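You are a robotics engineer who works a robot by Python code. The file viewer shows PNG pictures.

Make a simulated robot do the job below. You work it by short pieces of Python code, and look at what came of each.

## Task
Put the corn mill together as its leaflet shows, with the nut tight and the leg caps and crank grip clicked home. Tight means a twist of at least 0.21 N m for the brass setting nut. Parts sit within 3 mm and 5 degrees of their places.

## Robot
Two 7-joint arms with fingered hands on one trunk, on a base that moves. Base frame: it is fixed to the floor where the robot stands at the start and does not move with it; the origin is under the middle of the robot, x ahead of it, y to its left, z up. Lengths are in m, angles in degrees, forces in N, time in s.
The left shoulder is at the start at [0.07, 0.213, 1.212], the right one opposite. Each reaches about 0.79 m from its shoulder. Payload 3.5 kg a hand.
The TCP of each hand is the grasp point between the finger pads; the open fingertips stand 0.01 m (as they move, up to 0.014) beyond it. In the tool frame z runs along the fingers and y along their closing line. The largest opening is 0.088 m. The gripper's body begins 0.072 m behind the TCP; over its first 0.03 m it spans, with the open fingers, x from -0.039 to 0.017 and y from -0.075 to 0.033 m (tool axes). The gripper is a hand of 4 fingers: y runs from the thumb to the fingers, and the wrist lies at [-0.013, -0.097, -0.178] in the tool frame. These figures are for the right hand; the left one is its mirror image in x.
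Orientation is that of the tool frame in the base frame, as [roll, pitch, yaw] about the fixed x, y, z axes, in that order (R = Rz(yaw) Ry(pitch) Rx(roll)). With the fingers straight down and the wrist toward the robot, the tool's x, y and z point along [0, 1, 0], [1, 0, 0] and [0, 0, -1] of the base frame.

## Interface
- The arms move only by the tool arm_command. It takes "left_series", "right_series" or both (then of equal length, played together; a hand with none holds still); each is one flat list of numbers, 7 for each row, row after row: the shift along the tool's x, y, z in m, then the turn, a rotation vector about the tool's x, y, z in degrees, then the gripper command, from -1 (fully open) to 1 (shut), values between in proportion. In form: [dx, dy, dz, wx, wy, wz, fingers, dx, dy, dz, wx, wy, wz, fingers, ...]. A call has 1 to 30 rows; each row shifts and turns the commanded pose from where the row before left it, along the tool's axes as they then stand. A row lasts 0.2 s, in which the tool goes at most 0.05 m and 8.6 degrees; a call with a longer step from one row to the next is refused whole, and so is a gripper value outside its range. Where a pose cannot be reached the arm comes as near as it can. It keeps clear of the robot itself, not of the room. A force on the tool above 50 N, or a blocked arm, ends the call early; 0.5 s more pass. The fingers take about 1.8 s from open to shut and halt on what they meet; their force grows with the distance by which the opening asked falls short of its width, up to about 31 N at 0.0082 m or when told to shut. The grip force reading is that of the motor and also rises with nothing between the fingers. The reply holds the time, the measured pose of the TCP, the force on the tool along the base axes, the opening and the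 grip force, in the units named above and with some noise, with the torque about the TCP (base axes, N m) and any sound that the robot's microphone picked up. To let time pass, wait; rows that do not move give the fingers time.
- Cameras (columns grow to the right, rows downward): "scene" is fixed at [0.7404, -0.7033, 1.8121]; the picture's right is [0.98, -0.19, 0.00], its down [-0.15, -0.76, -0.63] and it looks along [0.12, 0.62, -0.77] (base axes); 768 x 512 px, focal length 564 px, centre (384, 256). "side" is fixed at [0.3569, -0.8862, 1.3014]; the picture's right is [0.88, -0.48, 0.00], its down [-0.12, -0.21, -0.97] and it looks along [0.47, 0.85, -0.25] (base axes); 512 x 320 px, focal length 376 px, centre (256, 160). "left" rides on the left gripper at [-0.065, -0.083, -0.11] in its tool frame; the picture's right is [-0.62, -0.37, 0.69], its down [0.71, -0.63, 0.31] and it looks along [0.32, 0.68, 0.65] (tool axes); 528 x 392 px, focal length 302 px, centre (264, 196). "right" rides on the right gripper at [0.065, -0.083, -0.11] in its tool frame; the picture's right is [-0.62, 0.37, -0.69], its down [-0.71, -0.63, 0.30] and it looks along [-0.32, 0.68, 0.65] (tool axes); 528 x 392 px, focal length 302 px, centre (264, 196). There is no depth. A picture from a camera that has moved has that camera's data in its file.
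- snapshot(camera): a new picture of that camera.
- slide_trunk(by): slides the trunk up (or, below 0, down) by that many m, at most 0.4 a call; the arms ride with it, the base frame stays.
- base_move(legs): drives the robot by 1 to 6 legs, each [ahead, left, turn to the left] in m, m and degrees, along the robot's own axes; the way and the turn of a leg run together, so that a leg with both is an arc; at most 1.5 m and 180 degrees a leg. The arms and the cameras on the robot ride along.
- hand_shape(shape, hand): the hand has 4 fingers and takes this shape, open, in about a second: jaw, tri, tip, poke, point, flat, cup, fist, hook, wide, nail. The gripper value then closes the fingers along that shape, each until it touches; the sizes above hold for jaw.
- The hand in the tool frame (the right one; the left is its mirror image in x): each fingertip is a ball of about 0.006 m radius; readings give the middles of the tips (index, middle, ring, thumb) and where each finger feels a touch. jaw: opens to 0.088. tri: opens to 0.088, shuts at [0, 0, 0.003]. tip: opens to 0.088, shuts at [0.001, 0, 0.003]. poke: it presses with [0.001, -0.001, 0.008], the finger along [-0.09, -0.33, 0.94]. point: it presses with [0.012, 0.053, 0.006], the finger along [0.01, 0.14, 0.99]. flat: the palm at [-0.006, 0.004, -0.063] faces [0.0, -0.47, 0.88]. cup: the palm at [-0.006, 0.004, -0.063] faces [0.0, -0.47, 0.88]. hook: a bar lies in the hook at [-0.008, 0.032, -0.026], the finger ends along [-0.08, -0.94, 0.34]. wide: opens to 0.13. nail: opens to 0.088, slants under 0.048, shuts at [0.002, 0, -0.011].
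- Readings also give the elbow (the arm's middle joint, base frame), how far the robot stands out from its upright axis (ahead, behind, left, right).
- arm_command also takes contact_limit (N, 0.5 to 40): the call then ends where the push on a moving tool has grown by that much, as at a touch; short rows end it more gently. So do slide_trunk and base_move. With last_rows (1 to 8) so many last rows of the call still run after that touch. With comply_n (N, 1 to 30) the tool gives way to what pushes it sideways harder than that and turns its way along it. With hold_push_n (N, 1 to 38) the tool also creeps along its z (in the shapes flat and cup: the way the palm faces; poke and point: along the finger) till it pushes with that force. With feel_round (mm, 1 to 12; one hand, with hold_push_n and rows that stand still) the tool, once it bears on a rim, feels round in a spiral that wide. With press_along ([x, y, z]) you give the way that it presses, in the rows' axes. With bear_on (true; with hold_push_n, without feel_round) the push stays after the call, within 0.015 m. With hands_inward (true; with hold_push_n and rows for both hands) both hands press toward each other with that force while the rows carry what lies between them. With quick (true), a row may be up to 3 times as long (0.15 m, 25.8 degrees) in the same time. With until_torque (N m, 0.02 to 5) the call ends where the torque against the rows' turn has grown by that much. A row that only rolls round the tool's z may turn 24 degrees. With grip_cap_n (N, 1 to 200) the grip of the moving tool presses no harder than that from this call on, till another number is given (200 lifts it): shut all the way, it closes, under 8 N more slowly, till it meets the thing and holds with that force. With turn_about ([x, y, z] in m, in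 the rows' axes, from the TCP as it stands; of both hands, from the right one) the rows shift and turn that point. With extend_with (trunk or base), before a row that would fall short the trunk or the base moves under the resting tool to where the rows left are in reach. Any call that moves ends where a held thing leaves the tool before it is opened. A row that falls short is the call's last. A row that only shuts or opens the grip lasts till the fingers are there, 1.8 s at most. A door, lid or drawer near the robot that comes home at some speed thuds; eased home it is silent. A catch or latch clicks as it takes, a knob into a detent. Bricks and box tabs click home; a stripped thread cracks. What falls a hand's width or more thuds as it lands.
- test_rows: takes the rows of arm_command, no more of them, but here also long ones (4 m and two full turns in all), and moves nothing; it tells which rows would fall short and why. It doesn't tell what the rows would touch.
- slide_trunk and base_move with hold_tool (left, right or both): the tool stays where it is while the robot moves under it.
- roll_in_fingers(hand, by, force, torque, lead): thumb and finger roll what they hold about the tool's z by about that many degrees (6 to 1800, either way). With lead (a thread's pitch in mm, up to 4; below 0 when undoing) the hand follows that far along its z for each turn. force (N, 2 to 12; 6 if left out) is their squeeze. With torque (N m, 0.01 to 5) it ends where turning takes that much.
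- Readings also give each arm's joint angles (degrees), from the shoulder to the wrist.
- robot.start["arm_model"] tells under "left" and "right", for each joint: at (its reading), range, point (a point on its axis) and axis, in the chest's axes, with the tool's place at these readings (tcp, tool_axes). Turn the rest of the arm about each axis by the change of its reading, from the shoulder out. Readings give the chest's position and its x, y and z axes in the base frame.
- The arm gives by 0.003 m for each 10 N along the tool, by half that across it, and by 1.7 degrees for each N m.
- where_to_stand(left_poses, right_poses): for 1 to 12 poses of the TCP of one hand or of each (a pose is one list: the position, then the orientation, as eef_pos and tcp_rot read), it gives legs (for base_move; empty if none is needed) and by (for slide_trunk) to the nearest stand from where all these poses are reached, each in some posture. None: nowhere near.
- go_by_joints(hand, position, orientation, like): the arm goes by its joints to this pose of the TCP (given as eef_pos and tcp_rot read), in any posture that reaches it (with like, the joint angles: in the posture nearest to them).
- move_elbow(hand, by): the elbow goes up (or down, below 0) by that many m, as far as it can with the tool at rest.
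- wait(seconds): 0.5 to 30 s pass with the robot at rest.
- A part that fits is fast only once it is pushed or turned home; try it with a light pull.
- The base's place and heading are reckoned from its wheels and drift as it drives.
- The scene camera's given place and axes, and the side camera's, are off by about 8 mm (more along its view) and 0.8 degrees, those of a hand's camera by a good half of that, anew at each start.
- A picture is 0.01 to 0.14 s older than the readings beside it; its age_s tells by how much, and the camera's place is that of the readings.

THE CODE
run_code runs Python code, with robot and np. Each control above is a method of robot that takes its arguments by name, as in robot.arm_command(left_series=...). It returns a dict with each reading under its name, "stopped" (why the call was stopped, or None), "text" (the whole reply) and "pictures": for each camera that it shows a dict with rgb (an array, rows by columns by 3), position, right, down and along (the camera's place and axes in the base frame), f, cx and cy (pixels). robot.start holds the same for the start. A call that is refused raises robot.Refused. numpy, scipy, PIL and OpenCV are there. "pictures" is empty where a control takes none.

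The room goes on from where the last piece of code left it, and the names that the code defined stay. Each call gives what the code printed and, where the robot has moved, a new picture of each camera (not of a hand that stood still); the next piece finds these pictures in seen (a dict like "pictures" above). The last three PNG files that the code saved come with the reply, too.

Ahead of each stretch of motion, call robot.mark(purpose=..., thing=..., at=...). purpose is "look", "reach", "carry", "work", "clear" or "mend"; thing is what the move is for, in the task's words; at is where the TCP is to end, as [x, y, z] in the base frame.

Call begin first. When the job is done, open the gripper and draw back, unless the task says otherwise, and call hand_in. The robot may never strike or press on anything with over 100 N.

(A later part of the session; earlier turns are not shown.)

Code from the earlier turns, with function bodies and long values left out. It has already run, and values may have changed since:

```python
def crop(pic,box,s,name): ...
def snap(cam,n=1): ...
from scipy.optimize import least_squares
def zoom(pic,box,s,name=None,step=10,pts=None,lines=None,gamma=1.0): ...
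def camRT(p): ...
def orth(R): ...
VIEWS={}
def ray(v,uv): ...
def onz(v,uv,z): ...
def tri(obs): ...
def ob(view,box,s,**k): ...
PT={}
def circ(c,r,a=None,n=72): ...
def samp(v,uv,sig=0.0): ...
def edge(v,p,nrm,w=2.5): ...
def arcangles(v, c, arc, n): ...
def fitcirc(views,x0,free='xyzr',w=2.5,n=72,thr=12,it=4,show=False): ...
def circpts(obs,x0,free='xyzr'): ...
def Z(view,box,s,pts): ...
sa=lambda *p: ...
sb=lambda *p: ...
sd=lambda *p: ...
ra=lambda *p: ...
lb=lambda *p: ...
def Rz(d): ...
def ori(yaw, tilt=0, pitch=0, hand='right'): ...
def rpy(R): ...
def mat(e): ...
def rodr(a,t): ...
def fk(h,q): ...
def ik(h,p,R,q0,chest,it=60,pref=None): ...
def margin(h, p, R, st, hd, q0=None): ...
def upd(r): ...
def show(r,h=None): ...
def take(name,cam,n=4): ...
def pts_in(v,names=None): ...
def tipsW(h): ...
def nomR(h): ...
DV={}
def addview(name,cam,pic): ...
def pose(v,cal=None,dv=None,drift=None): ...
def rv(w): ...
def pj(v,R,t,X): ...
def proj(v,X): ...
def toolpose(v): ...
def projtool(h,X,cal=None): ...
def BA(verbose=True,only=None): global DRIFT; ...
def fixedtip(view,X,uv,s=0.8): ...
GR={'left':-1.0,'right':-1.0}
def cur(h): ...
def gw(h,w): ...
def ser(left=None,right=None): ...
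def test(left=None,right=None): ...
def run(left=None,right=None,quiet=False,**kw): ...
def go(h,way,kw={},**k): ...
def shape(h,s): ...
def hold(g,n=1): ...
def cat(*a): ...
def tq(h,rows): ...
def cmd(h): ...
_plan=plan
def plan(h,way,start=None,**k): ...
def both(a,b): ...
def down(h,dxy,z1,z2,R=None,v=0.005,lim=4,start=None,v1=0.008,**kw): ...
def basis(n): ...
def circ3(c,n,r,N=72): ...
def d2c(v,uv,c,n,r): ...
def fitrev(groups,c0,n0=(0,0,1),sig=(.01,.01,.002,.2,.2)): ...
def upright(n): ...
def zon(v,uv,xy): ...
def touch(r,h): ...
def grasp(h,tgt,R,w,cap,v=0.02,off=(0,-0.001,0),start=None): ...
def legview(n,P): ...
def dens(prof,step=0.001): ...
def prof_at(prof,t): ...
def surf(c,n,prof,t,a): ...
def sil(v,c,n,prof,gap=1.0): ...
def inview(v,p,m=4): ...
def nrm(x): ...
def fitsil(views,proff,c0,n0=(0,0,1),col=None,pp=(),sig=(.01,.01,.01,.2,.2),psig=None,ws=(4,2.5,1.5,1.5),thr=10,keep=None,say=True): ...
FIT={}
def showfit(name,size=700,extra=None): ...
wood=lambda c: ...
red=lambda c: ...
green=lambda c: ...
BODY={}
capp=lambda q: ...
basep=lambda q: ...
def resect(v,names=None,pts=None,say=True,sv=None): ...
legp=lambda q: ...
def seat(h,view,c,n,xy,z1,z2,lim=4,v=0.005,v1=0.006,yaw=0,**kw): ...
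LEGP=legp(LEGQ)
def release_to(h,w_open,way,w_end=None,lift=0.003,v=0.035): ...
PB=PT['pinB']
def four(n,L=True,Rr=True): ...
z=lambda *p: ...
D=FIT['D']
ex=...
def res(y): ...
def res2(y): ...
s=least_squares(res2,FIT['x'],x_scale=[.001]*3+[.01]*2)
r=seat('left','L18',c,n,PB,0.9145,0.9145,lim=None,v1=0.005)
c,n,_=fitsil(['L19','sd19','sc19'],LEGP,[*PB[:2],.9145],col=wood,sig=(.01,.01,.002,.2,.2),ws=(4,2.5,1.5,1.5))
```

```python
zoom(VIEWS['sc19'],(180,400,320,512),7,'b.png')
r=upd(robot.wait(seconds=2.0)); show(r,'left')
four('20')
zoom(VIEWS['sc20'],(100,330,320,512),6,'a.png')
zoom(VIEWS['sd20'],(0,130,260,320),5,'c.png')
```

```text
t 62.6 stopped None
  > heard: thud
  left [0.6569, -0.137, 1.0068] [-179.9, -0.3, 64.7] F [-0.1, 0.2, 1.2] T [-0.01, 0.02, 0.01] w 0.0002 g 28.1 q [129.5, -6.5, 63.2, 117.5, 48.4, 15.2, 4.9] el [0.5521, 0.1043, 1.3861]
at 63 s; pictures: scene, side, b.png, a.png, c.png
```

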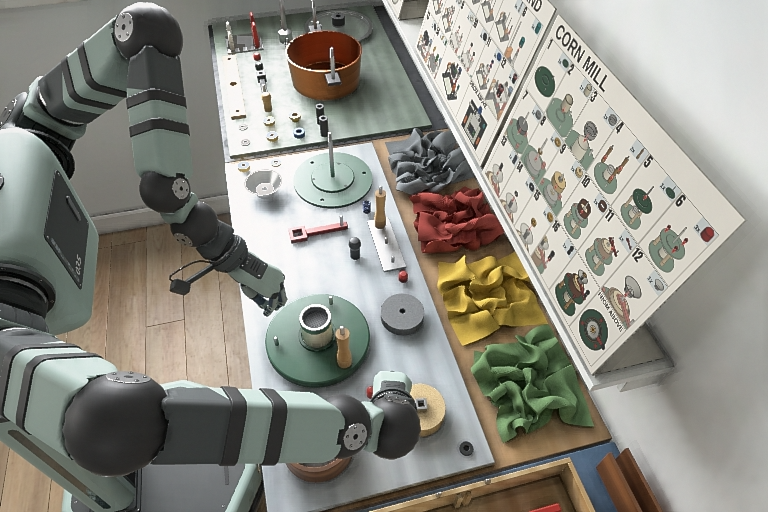

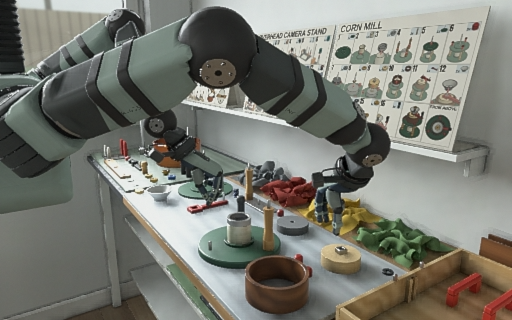

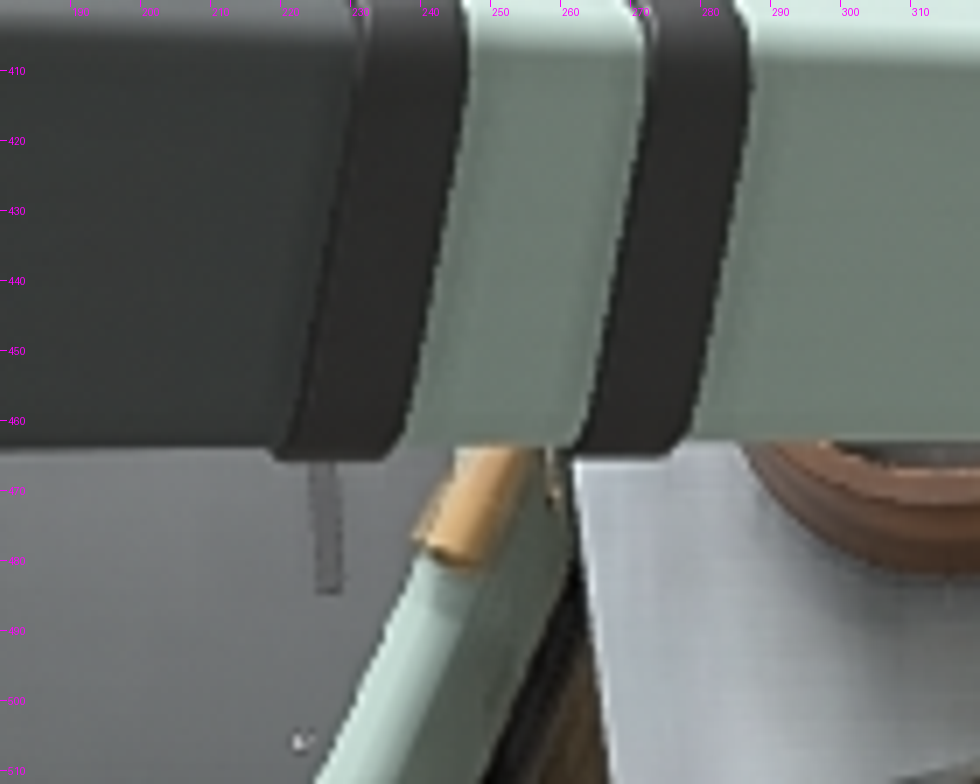

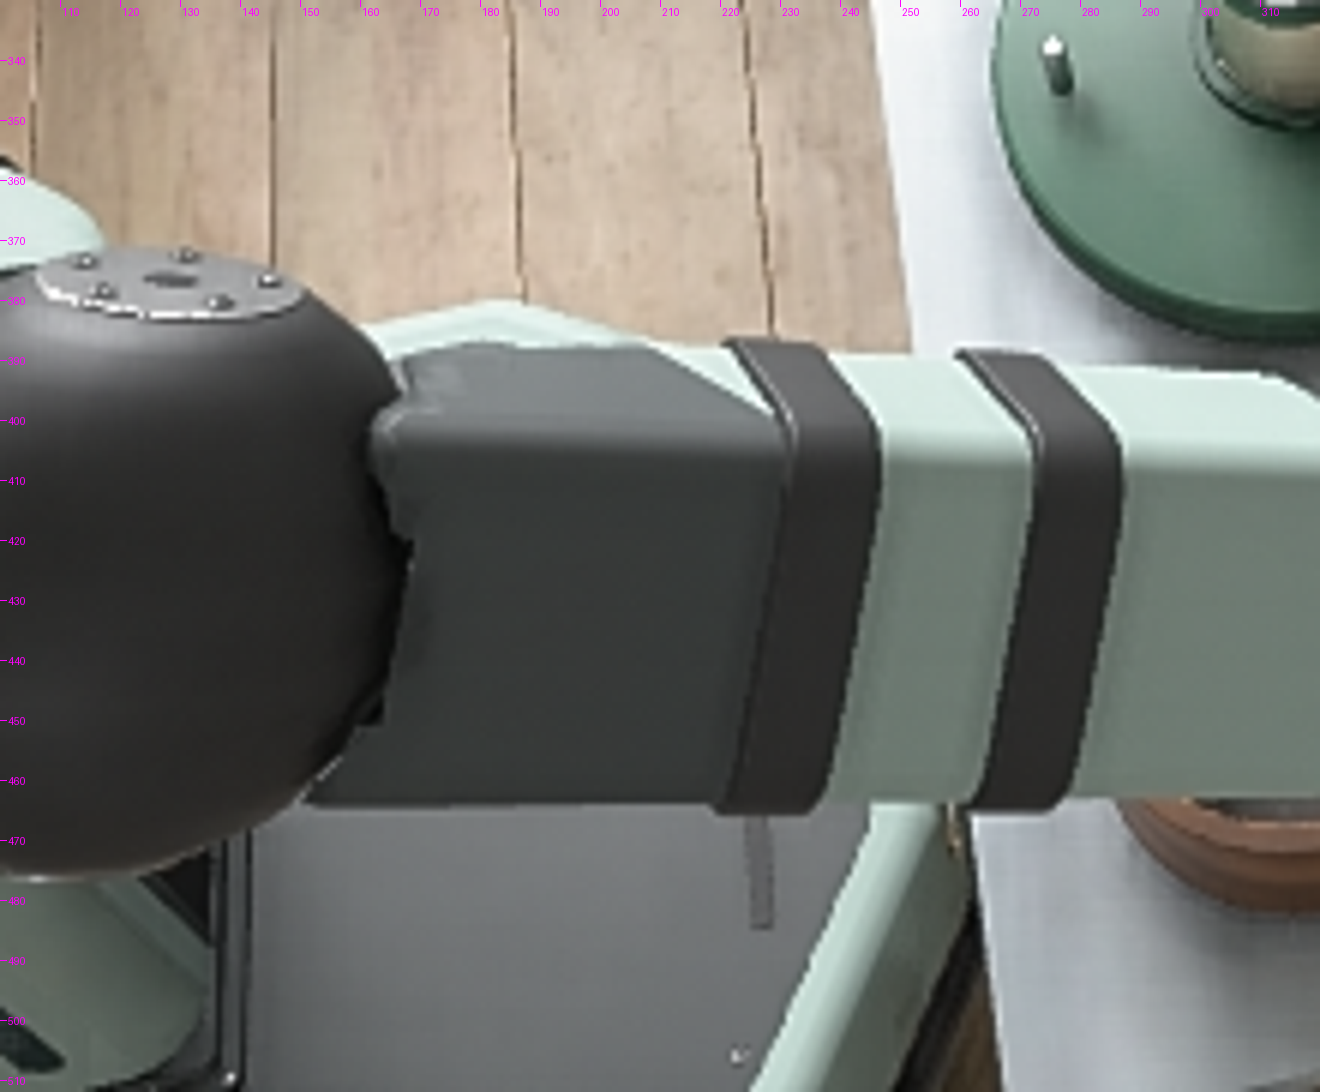

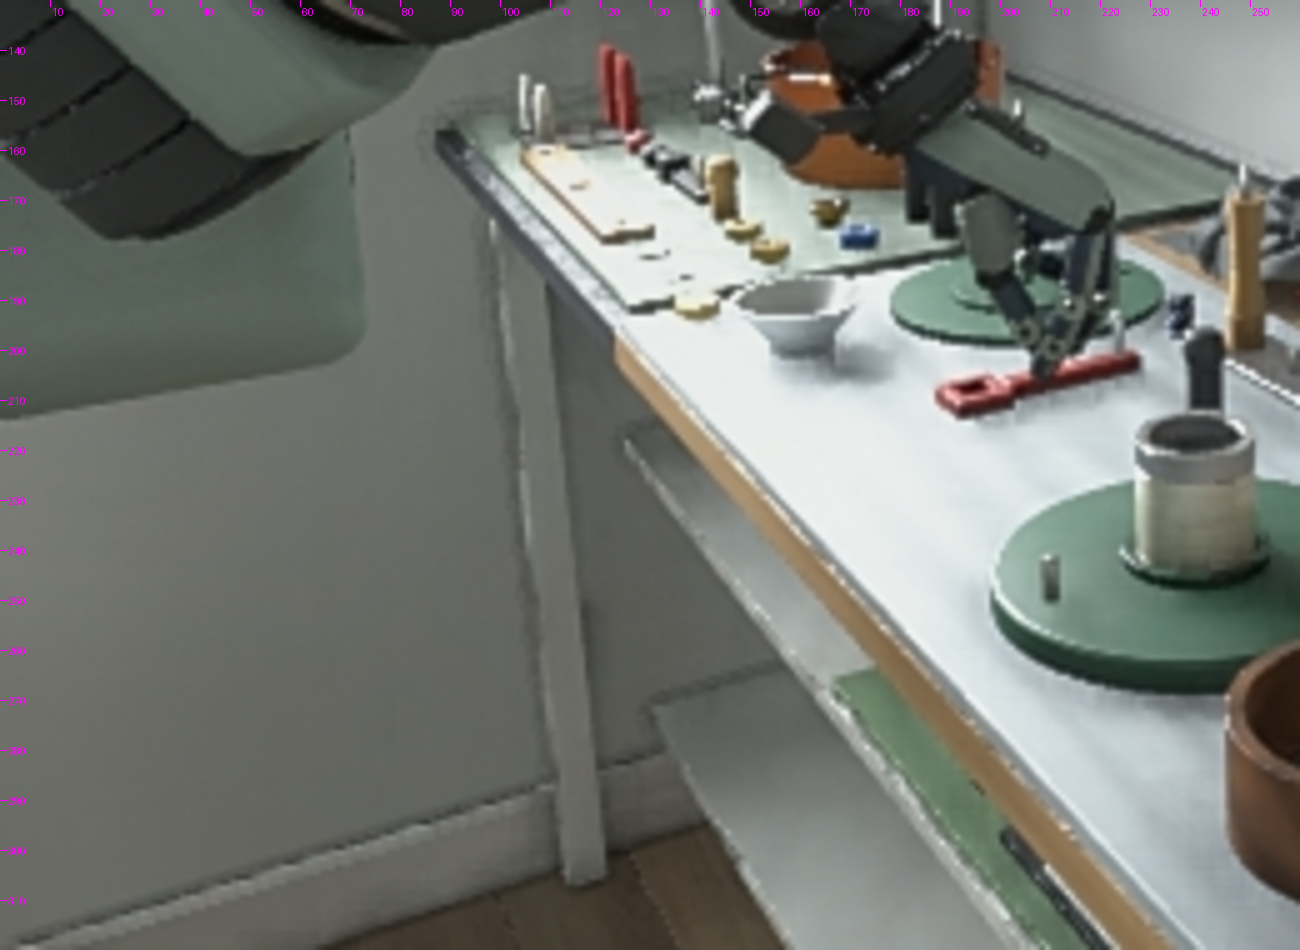

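```python
print('falling leg', [onz('sc19',(247,470),z) for z in (.7,.62,.5)])
c1,n1,_=fitsil(['L17'],LEGP,[*PT['leg1'][:2]-np.array([.0012,0.0003]),.8793],col=lambda c:wood(c)&(c[:,0]>100),ws=(3,2.5,1.5,1.5),sig=(.002,.002,.0003,.01,.01)); showfit('a.png',600)
R=ori(-25); tgt=np.array([c1[0],c1[1],1.02])
robot.mark(purpose='reach',thing='leg',at=[c1[0],c1[1],0.968])
GR['left']=1.0
rows=plan('left',[([0.72,-0.05,1.04],None),([0.87,0.10,1.045],None),(tgt,R)],g=gw('left',0.044),gspan=(0,0.7))
r=run(left=rows)
take('L21','left'); resect('L21',['cap1'])
c1,n1,_=fitsil(['L21'],LEGP,c1,col=lambda c:wood(c)&(c[:,0]>100),ws=(3,2.5,1.5,1.5),sig=(.002,.002,.0003,.01,.01)); showfit('b.png',600)
print(cmd('left')[0])
```

```text
falling leg [array([ 0.5644, -0.2929,  0.7   ]), array([ 0.552 , -0.2629,  0.62  ]), array([ 0.5333, -0.2179,  0.5   ])]
c [0.9078 0.1392 0.8793] lean [0.13 0.01] pp [] +- [0.21 0.25 0.29 0.2  0.21]
    {'L17': (94, 0.11)}
t 65.7 stopped None
  > left joints allow a turn about the tool's z of: [50.0, -80.0]
  left [0.9065, 0.141, 1.019] [-179.9, -0.3, 64.7] F [-0.4, 0.4, -0.1] T [-0.02, 0.0, 0.02] w 0.0439 g 0.1 q [117.7, 24.2, 39.7, 72.8, 23.5, -17.2, -54.9] el [0.5666, 0.2674, 1.3199]
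   cam-tcp [0.9065 0.1414 1.0173] [-179.72   -0.1    64.73]
L21 dv [0.5 0.1 0.3] [-0.   -0.04  0.02] {'cap1': (81, 0.08)}
c [0.9081 0.1395 0.8793] lean [-0.02 -0.07] pp [] +- [0.21 0.18 0.29 0.21 0.17]
    {'L21': (95, 0.14)}
[0.9075 0.1391 1.0198]
at 66 s; pictures: scene, left, side, a.png, b.png
```

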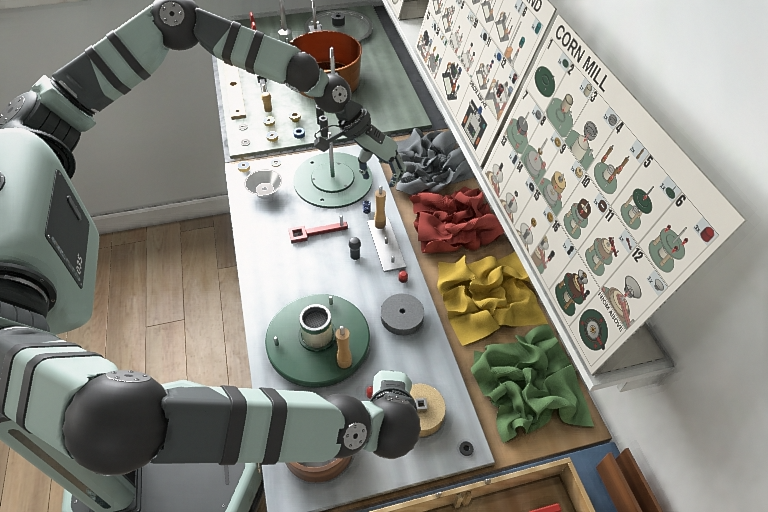

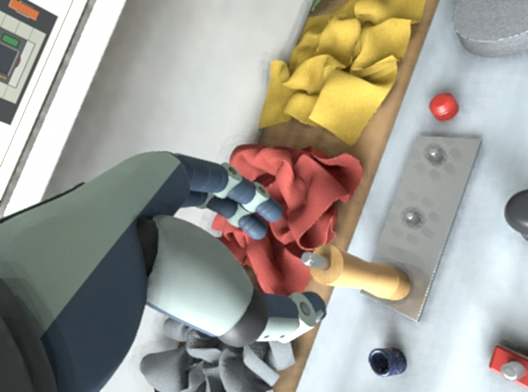

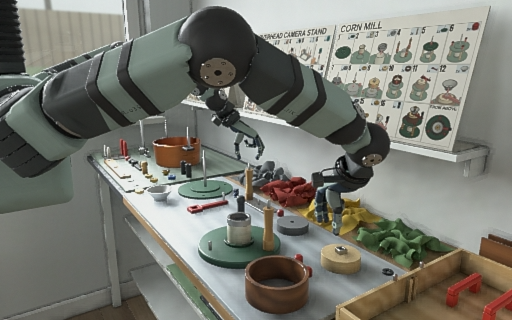

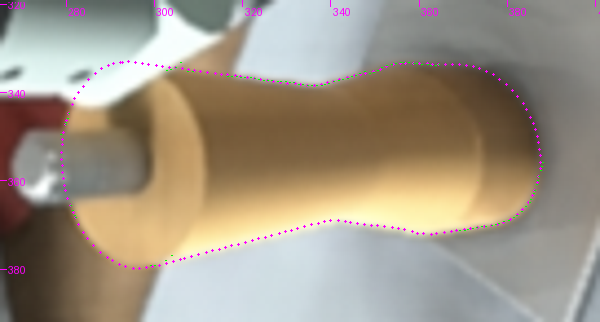

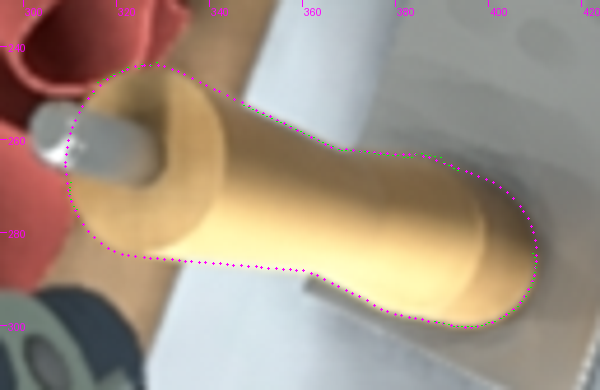

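```python
def vpos(view): return toolpose(view)[0]+DV.get(view,np.zeros(6))[:3]
def grasp(h,view,tgt,R,w,wc,cap,v=0.02,off=(0,0,0),nclose=1,**kw):
    pc,Rc=cmd(h); err=vpos(view)-pc; err[2]=0
    t=np.array(tgt)-R@np.array(off)-err
    mid=np.r_[t[:2],pc[2]+0.5*(t[2]-pc[2])]
    rows=_plan(h,[(mid,R),(t,R)],v=v,g=gw(h,w),start=(pc,Rc))
    if wc is not None: rows=cat(rows,hold(gw(h,wc),nclose))
    r=run(**{h:rows},grip_cap_n=cap,**kw); touch(r,h); return r
tgt=[c1[0],c1[1],0.968]
r=grasp('left','L21',tgt,ori(-25),0.040,0.016,14,off=(-0.0004,0.0007,0))
take('L22','left'); resect('L22',['cap1'])
c,n,_=fitsil(['L22'],LEGP,c1,col=wood,ws=(3,2.5,1.5,1.5),sig=(.002,.002,.0003,.05,.05)); showfit('b.png',700)
```

```text
t 68.6 stopped None
  > left joints allow a turn about the tool's z of: [50.0, -80.0]
  left [0.9076, 0.1381, 0.9687] [-179.9, -0.3, 64.7] F [0.2, 0.9, -0.7] T [0.03, -0.01, -0.03] w 0.0197 g 10.1 q [111.5, 23.4, 38.8, 71.4, 19.4, -13.2, -55.2] el [0.5766, 0.2677, 1.2926]
   cam-tcp [0.9078 0.1376 0.9677] [-179.7    -0.2    64.84]
[[-0.0067, 0.0137, 0.003], [0.0076, 0.0131, 0.003], [0.0211, -0.0061, -0.0488], [-0.0015, -0.015, 0.0018]] ['left_touch: [[-0.0047, 0.0102, 0.0025], [0.0068, 0.0115, 0.0031], -, [0.0001, -0.0111, 0.0025]]']
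L22 dv [ 0.1  0.7 -0.5] [0.06 0.01 0.03] {'cap1': (92, 0.09)}
c [0.9072 0.1402 0.8793] lean [ 0.95 -0.89] pp [] +- [0.17 0.1  0.29 0.22 0.09]
    {'L22': (164, 0.17)}
at 69 s; pictures: scene, left, side, b.png
```

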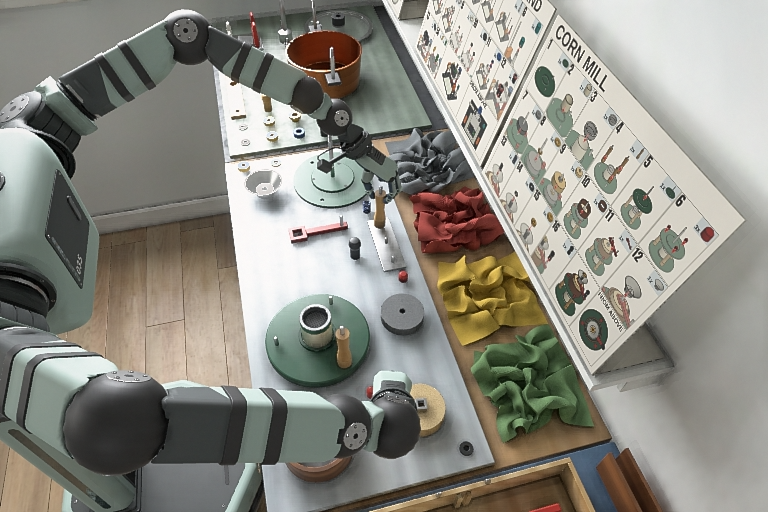

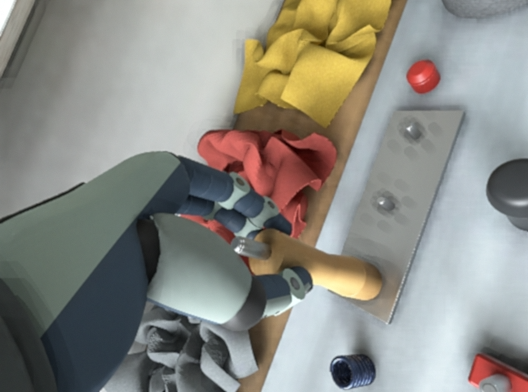

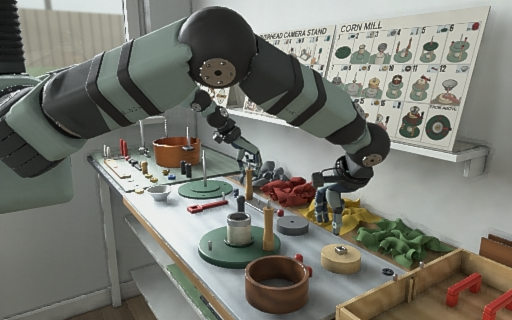

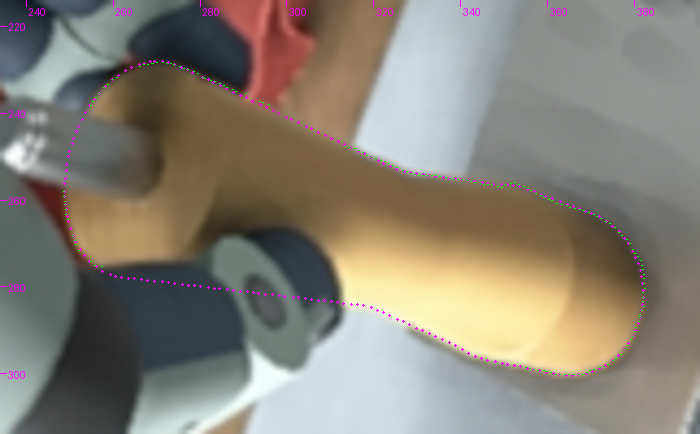

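```python
PA=PT['pinA']
robot.mark(purpose='carry',thing='leg',at=[PA[0],PA[1],0.976])
pc,Rc=cmd('left'); up=pc+[0,0,0.036]
r=run(left=_plan('left',[(up,Rc)],start=(pc,Rc),n=4)); touch(r,'left')
tp=np.array(r['left_fingertips'])
if abs(tp[0,1]-tp[1,1])<0.003 and r['stopped'] is None:
    rows=_plan('left',[(up+[-0.02,-0.03,0.035],None),([PA[0]+0.018,PA[1]+0.028,1.038],None),([PA[0],PA[1],1.006],ori(-25))],start=(up,Rc),v=0.034)
    r=run(left=rows); touch(r,'left')
    four('23'); resect('L23'); resect('R23')
    p,R=toolpose('L23')
    c,n,_=fitsil(['L23','sd23','sc23'],LEGP,p-[0,0,.0885],col=wood,sig=(.01,.01,.001,.2,.2),ws=(5,4,2.5,1.5,1.5))
    showfit('a.png',600,extra=np.vstack([circ3(c+n*.0984,n,.0122,36),circ3(c+n*.117,n,.004,16)]+[circ([*PA[:2],z],.004,n=16) for z in(.8857,.907)])); print(PA)
```

```text
t 69.9 stopped None
  > left joints allow a turn about the tool's z of: [50.0, -80.0]
  left [0.9074, 0.1363, 1.0049] [-179.9, -0.3, 64.7] F [-1.2, 0.6, -1.1] T [0.0, -0.05, 0.08] w 0.018 g 6.8 q [115.1, 24.4, 41.2, 72.5, 23.8, -15.2, -55.9] el [0.5696, 0.2724, 1.3115]
   cam-tcp [0.9069 0.1374 1.0041] [-179.77   -0.21   64.85]
[[-0.0079, 0.013, 0.0032], [0.0073, 0.0146, 0.0029], [0.0207, -0.0036, -0.0549], [0.0007, -0.0142, 0.0025]] ['left_touch: [[-0.0045, 0.01, 0.0027], [0.0062, 0.01, 0.0031], -, [0.0004, -0.0107, 0.001]]']
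t 72.4 stopped None
  > left joints allow a turn about the tool's z of: [150.0, -70.0]
  left [0.7701, -0.0597, 1.0052] [-179.9, 0.2, 65.0] F [0.2, -0.2, -0.7] T [-0.01, -0.02, 0.02] w 0.0159 g 2.6 q [123.3, 9.0, 53.0, 104.2, 37.1, 9.3, -23.1] el [0.5733, 0.1911, 1.3604]
   cam-tcp [ 0.771  -0.06    1.0036] [-179.81    0.25   64.89]
[[-0.0072, 0.0139, 0.0032], [0.0084, 0.0139, 0.0039], [0.021, -0.0035, -0.053], [0.0014, -0.0161, 0.003]] ['left_touch: [[-0.0047, 0.0107, 0.0034], [0.0057, 0.0105, 0.0025], -, [0.0011, -0.0107, 0.0023]]']
L23 dv [0.4 1.1 0.8] [ 0.09 -0.04 -0.06] {'cap2': (43, 0.13), 'cap3': (30, 0.09), 'base': (161, 0.14)}
R23 dv [ 1.1 -0.8  0.6] [-0.01 -0.02  0.05] {'cap2': (67, 0.16), 'cap3': (62, 0.2), 'cap1': (31, 0.24), 'base': (98, 0.15)}
c [ 0.7717 -0.0569  0.915 ] lean [ 0.73 -0.41] pp [] +- [0.18 0.12 0.36 0.22 0.11]
    {'L23': (163, 0.17), 'sd23': (49, 0.61), 'sc23': (60, 0.31)}
[ 0.7715 -0.0604  0.9074]
at 72 s; pictures: scene, left, side, a.png
```

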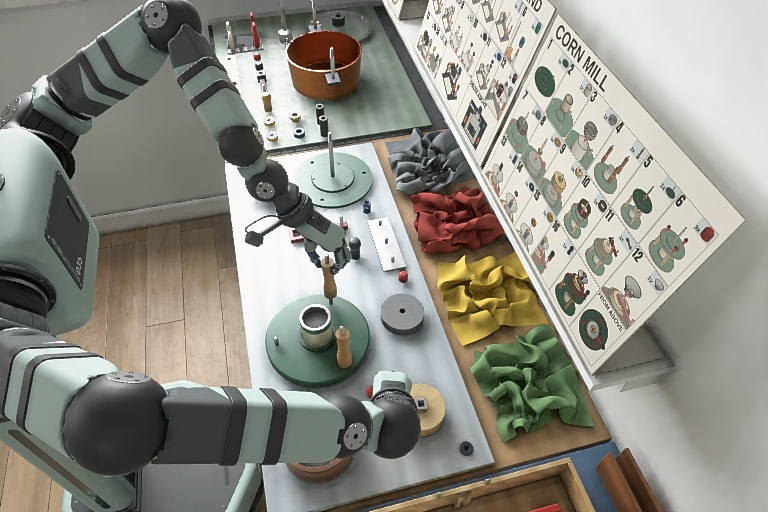

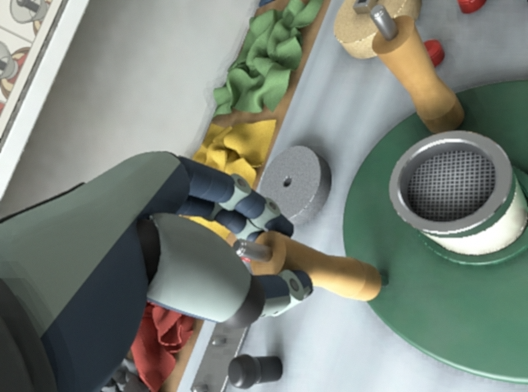

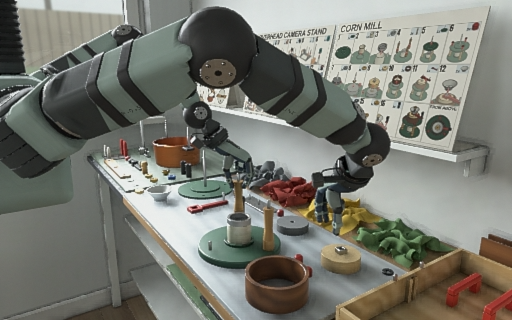

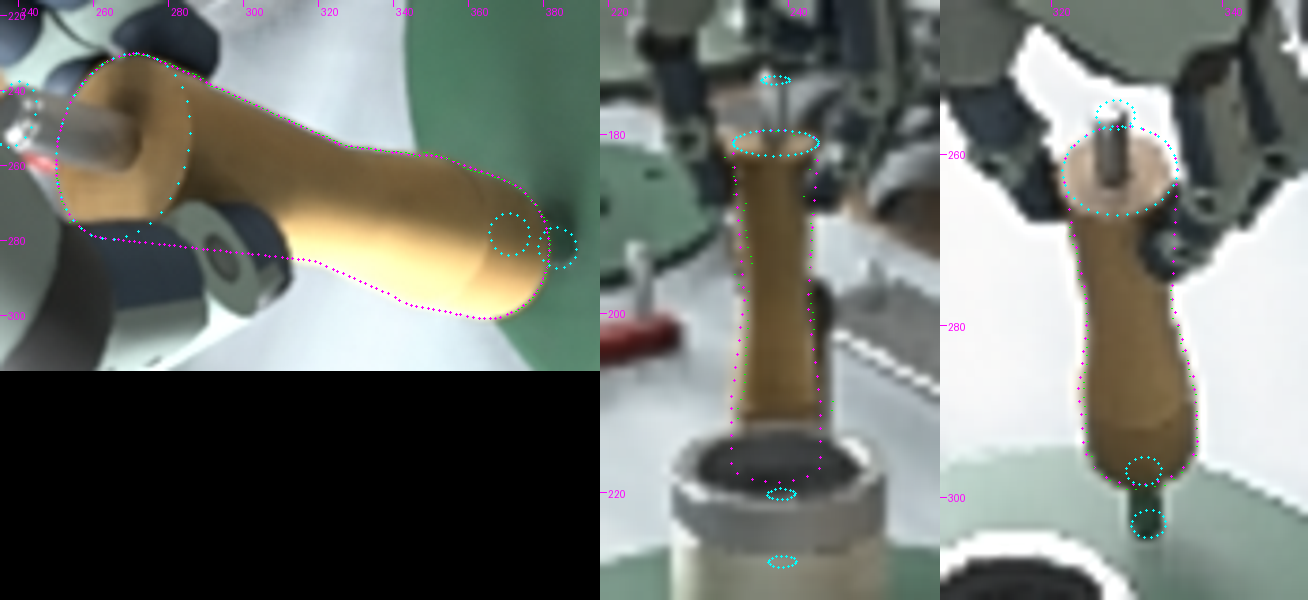

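```python
GR['left']=gw('left',0.0125)
r=seat('left','L23',c,n,PA,0.9135,0.9135,lim=None,v1=0.003,grip_cap_n=8); touch(r,'left')
four('24'); resect('L24'); resect('R24')
c,n,_=fitsil(['L24','sd24','sc24'],LEGP,[*PA[:2],.9135],col=wood,sig=(.01,.01,.001,.2,.2),ws=(4,2.5,1.5,1.5))
showfit('a.png',600,extra=np.vstack([circ3(c+n*.0984,n,.0122,36),circ3(c+n*.117,n,.004,16)]+[circ([*PA[:2],z],.004,n=16) for z in(.8857,.907)])); print(PA)
zoom(VIEWS['R24'],(200,0,290,60),12,'b.png',lines=[sil('R24',c,n,LEGP,1.5)[2],proj('R24',circ(PA,.004,n=16))])
```

```text
shift [-0.0013 -0.0029 -0.0015]
t 73.3 stopped None
  > left joints allow a turn about the tool's z of: [150.0, -70.0]
  left [0.7703, -0.0637, 1.0047] [179.5, -0.1, 64.9] F [0.1, -0.5, -0.7] T [-0.06, 0.04, -0.01] w 0.0153 g 6.4 q [123.1, 8.4, 53.1, 104.5, 37.2, 10.5, -22.5] el [0.5736, 0.1847, 1.3589]
   cam-tcp [ 0.7696 -0.0632  1.0042] [179.65  -0.08  64.83]
sank to 0.9155584211293211
[[-0.0072, 0.0139, 0.0032], [0.0073, 0.013, 0.0038], [0.0211, -0.0043, -0.0546], [-0.0003, -0.016, 0.0029]] ['left_touch: [[-0.0053, 0.0087, 0.0039], [0.0055, 0.01, 0.0038], -, [-0.0011, -0.0115, 0.0023]]']
L24 dv [ 0.5  0.3 -0.2] [ 0.   -0.05 -0.  ] {'cap2': (48, 0.1), 'cap3': (39, 0.06), 'base': (162, 0.12)}
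R24 dv [ 1.  -0.9  0.6] [-0.01 -0.03  0.05] {'cap2': (67, 0.18), 'cap3': (59, 0.13), 'cap1': (31, 0.22), 'base': (96, 0.15)}
c [ 0.7703 -0.0641  0.914 ] lean [1.2  1.55] pp [] +- [0.18 0.12 0.39 0.24 0.1 ]
    {'L24': (160, 0.15), 'sd24': (45, 0.67), 'sc24': (62, 0.32)}
[ 0.7715 -0.0604  0.9074]
at 73 s; pictures: scene, left, side, a.png, b.png
```

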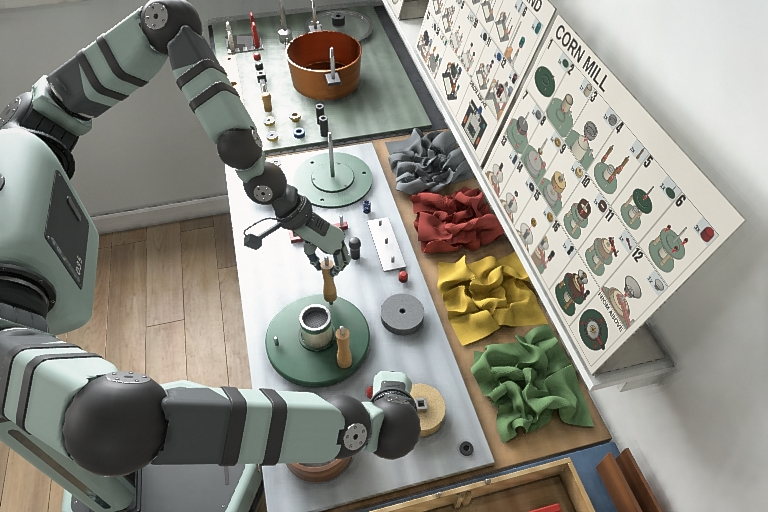

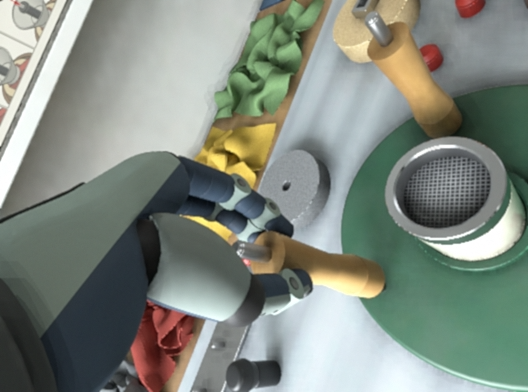

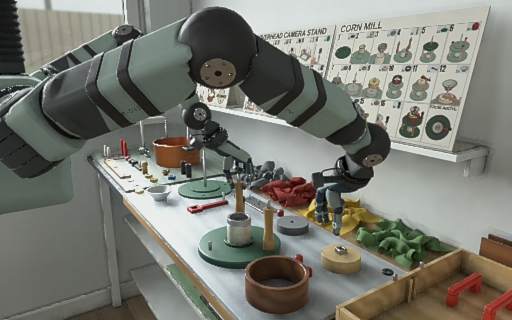

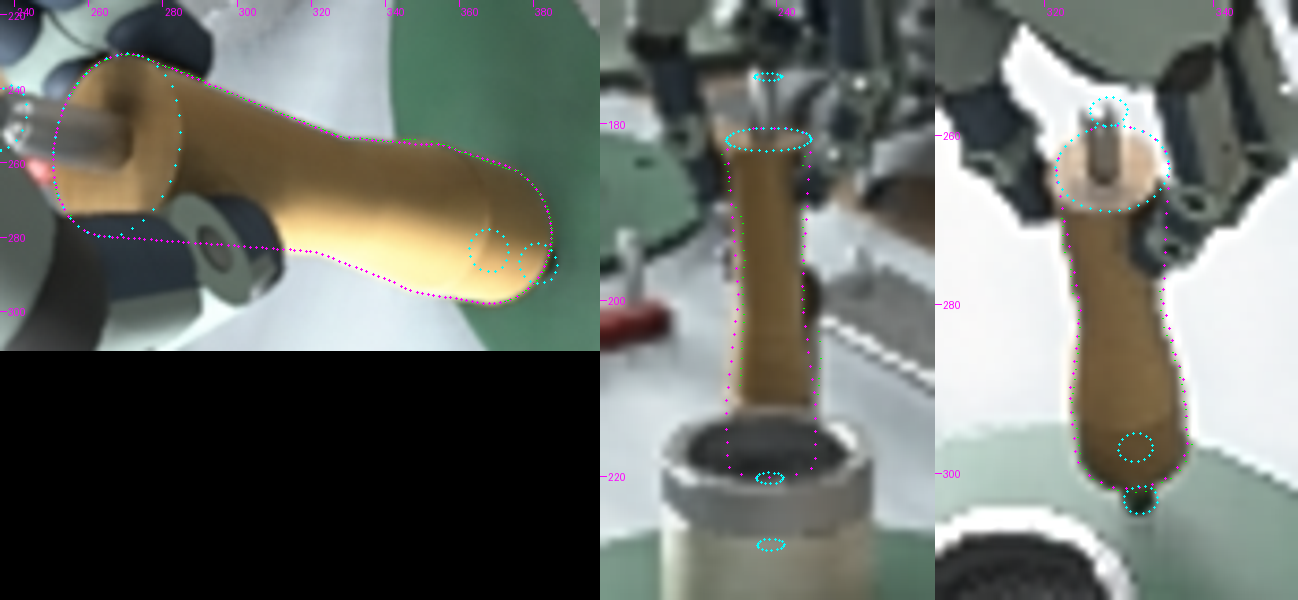

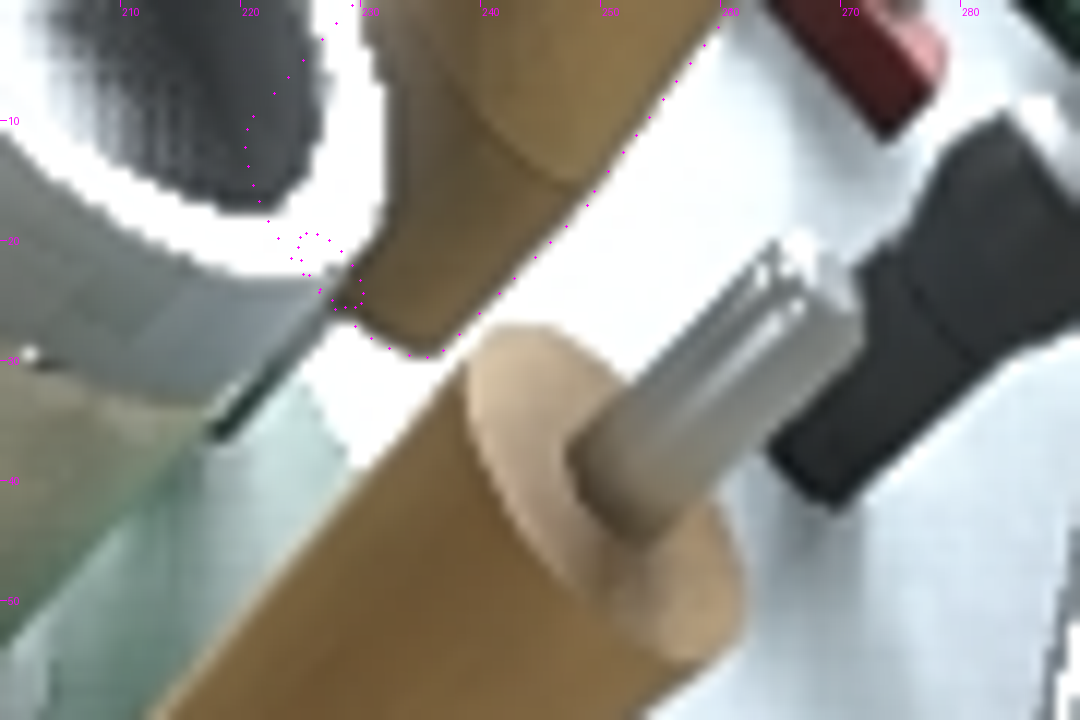

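```python
def seat(h,view,c,n,xy,z1,z2,lim=4,v=0.005,v1=0.006,yaw=0,n1=None,**kw):
    pc,Rc=cmd(h); p=vpos(view)
    Q=Rz(yaw)@(upright(n) if np.hypot(n[0],n[1])>1e-5 else np.eye(3)); f=np.array(c)-p
    a=pc+f-Q@f+np.array([xy[0]-c[0],xy[1]-c[1],z1-c[2]]); b=a+[0,0,z2-z1]; print('shift',a-pc)
    rows=_plan(h,[(a,Q@Rc)],start=(pc,Rc),v=v1,wv=2,ease=n1 is not None,n=n1)
    if z2<z1: rows=cat(rows,_plan(h,[(b,Q@Rc)],start=(a,Q@Rc),v=v,ease=False))
    if lim: kw['contact_limit']=lim
    r=run(**{h:rows},**kw); print('sank to',c[2]+cur(h)[0][2]-toolpose(view)[0][2]); return r
r=seat('left','L24',c,n,PA,0.9130,0.9130,lim=None,n1=4); touch(r,'left')
four('25'); resect('L25'); resect('R25')
c,n,_=fitsil(['L25','sd25','sc25','R25'],LEGP,[*PA[:2],.913],col=wood,sig=(.01,.01,.001,.2,.2),ws=(4,2.5,1.5,1.5),keep=lambda v,e,t,a:(e[:,1]<27)&(e[:,0]>229) if v[0]=='R' else np.ones(len(e),bool))
showfit('a.png',600,extra=np.vstack([circ3(c+n*.0984,n,.0122,36),circ3(c+n*.117,n,.004,16)]+[circ([*PA[:2],z],.004,n=16) for z in(.8857,.907)])); print(PA)
```

```text
shift [-0.0007  0.0012 -0.001 ]
t 74.3 stopped None
  > left joints allow a turn about the tool's z of: [160.0, -60.0]
  left [0.769, -0.0619, 1.0035] [178.9, -1.8, 64.8] F [0.8, 0.5, -0.3] T [-0.01, 0.03, -0.03] w 0.0156 g 6.9 q [123.6, 7.5, 52.9, 105.3, 38.1, 11.8, -22.0] el [0.5734, 0.1805, 1.3621]
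   cam-tcp [ 0.7688 -0.0604  1.0029] [179.12  -1.72  64.87]
sank to 0.9126414576327877
[[-0.0072, 0.0139, 0.0032], [0.0067, 0.0145, 0.0031], [0.0211, -0.0043, -0.0546], [0.0, -0.0162, 0.0019]] ['left_touch: [[-0.0051, 0.0094, 0.0036], [0.0059, 0.0097, 0.0041], -, [-0.0002, -0.0108, 0.0019]]']
L25 dv [ 0.2 -0.6  0.1] [ 0.   -0.01 -0.07] {'cap2': (55, 0.1), 'cap3': (19, 0.04), 'base': (157, 0.14)}
R25 dv [ 1.  -0.8  0.5] [-0.01 -0.03  0.04] {'cap2': (67, 0.2), 'cap3': (60, 0.14), 'cap1': (31, 0.2), 'base': (94, 0.16)}
c [ 0.7697 -0.0596  0.913 ] lean [ 0.74 -0.28] pp [] +- [0.14 0.11 0.3  0.22 0.1 ]
    {'L25': (170, 0.16), 'sd25': (45, 0.43), 'sc25': (59, 0.34), 'R25': (21, 0.06)}
[ 0.7715 -0.0604  0.9074]
at 74 s; pictures: scene, side, a.png
```

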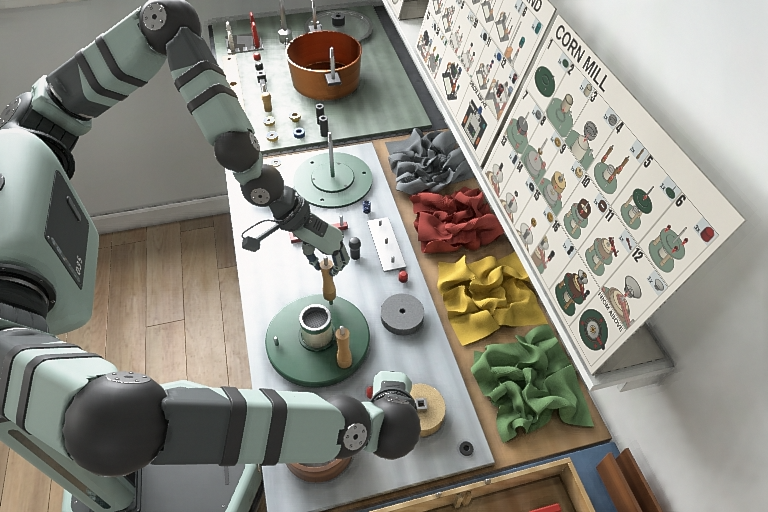

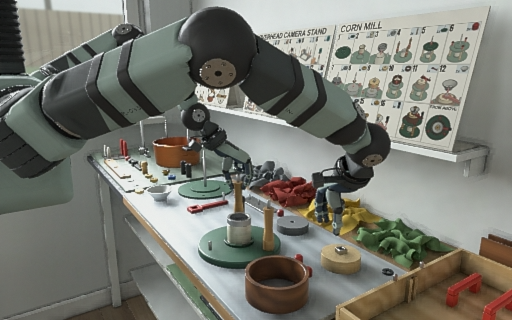

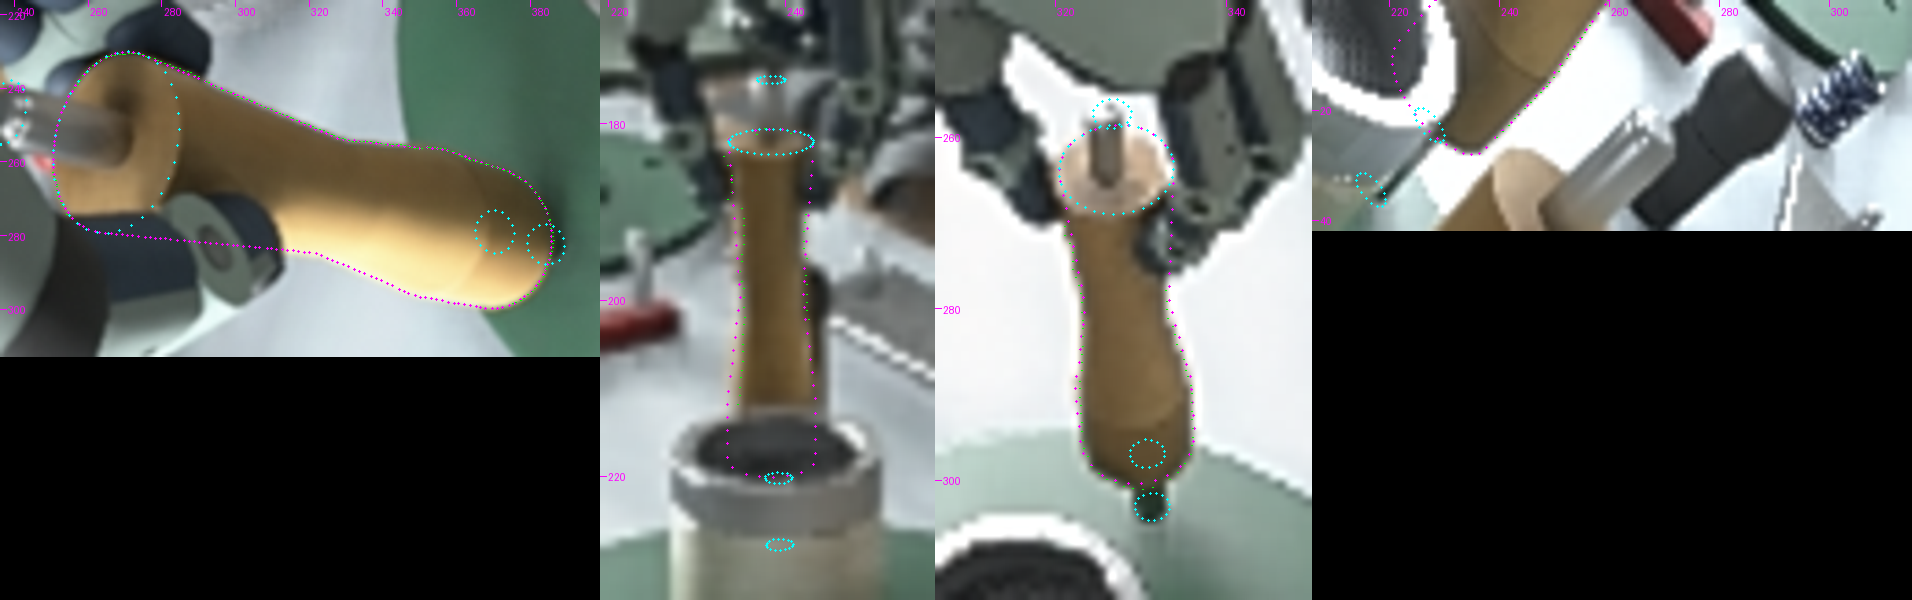

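```python
r=seat('left','L25',c,np.array([0,0,1.]),PA[:2]+np.array([-0.0001,0]),0.9115,0.885,lim=3,v=0.004,n1=2); touch(r,'left')
zf=c[2]+toolpose(take('L26','left'))[0][2]-toolpose('L25')[0][2]
four('26'); resect('L26'); resect('R26')
c,n,_=fitsil(['L26','sd26','sc26'],LEGP,[*PA[:2],zf],col=wood,sig=(.01,.01,.002,.2,.2),ws=(4,2.5,1.5,1.5))
showfit('a.png',600,extra=np.vstack([circ3(c+n*.0984,n,.0122,36),circ3(c+n*.117,n,.004,16)]+[circ([*PA[:2],z],.004,n=16) for z in(.8857,.907)])); print(PA)
```

```text
shift [ 0.0017 -0.0008 -0.0015]
t 76.9 stopped stopped in row 9 (left hand): the force on the tool changed by as much as was asked; the commanded pose now lies on the row's line, as far along as the tool got
  > left joints allow a turn about the tool's z of: [150.0, -70.0]
  > stopped in row 9 (left hand): the force on the tool changed by as much as was asked; the commanded pose now lies on the row's line, as far along as the tool got
  left [0.7706, -0.0628, 0.9786] [178.9, -1.8, 64.8] F [0.3, 0.2, 1.5] T [0.03, 0.0, -0.02] w 0.0152 g 7.9 q [120.4, 6.3, 50.9, 104.1, 36.1, 14.6, -22.8] el [0.58, 0.1769, 1.346]
   cam-tcp [ 0.7699 -0.0624  0.9773] [179.12  -1.73  64.85]
sank to 0.8874361293774371
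[[-0.0082, 0.0124, 0.0035], [0.0078, 0.0133, 0.004], [0.0211, -0.0043, -0.0546], [0.0, -0.0162, 0.0019]] ['left_touch: [[-0.0064, 0.0094, 0.0026], [0.0066, 0.01, 0.003], -, [-0.0006, -0.0109, 0.0019]]']
L26 dv [0.9 0.3 0. ] [ 0.06 -0.05 -0.01] {'cap2': (59, 0.09), 'base': (172, 0.13)}
R26 dv [ 1.  -0.8  0.5] [-0.02 -0.02  0.04] {'cap2': (67, 0.18), 'cap3': (61, 0.17), 'cap1': (31, 0.23), 'base': (98, 0.14)}
c [ 0.7708 -0.0605  0.8877] lean [ 1.09 -0.2 ] pp [] +- [0.18 0.11 0.37 0.24 0.1 ]
    {'L26': (184, 0.2), 'sd26': (21, 0.49), 'sc26': (52, 0.25)}
[ 0.7715 -0.0604  0.9074]
at 77 s; pictures: scene, left, side, a.png
```

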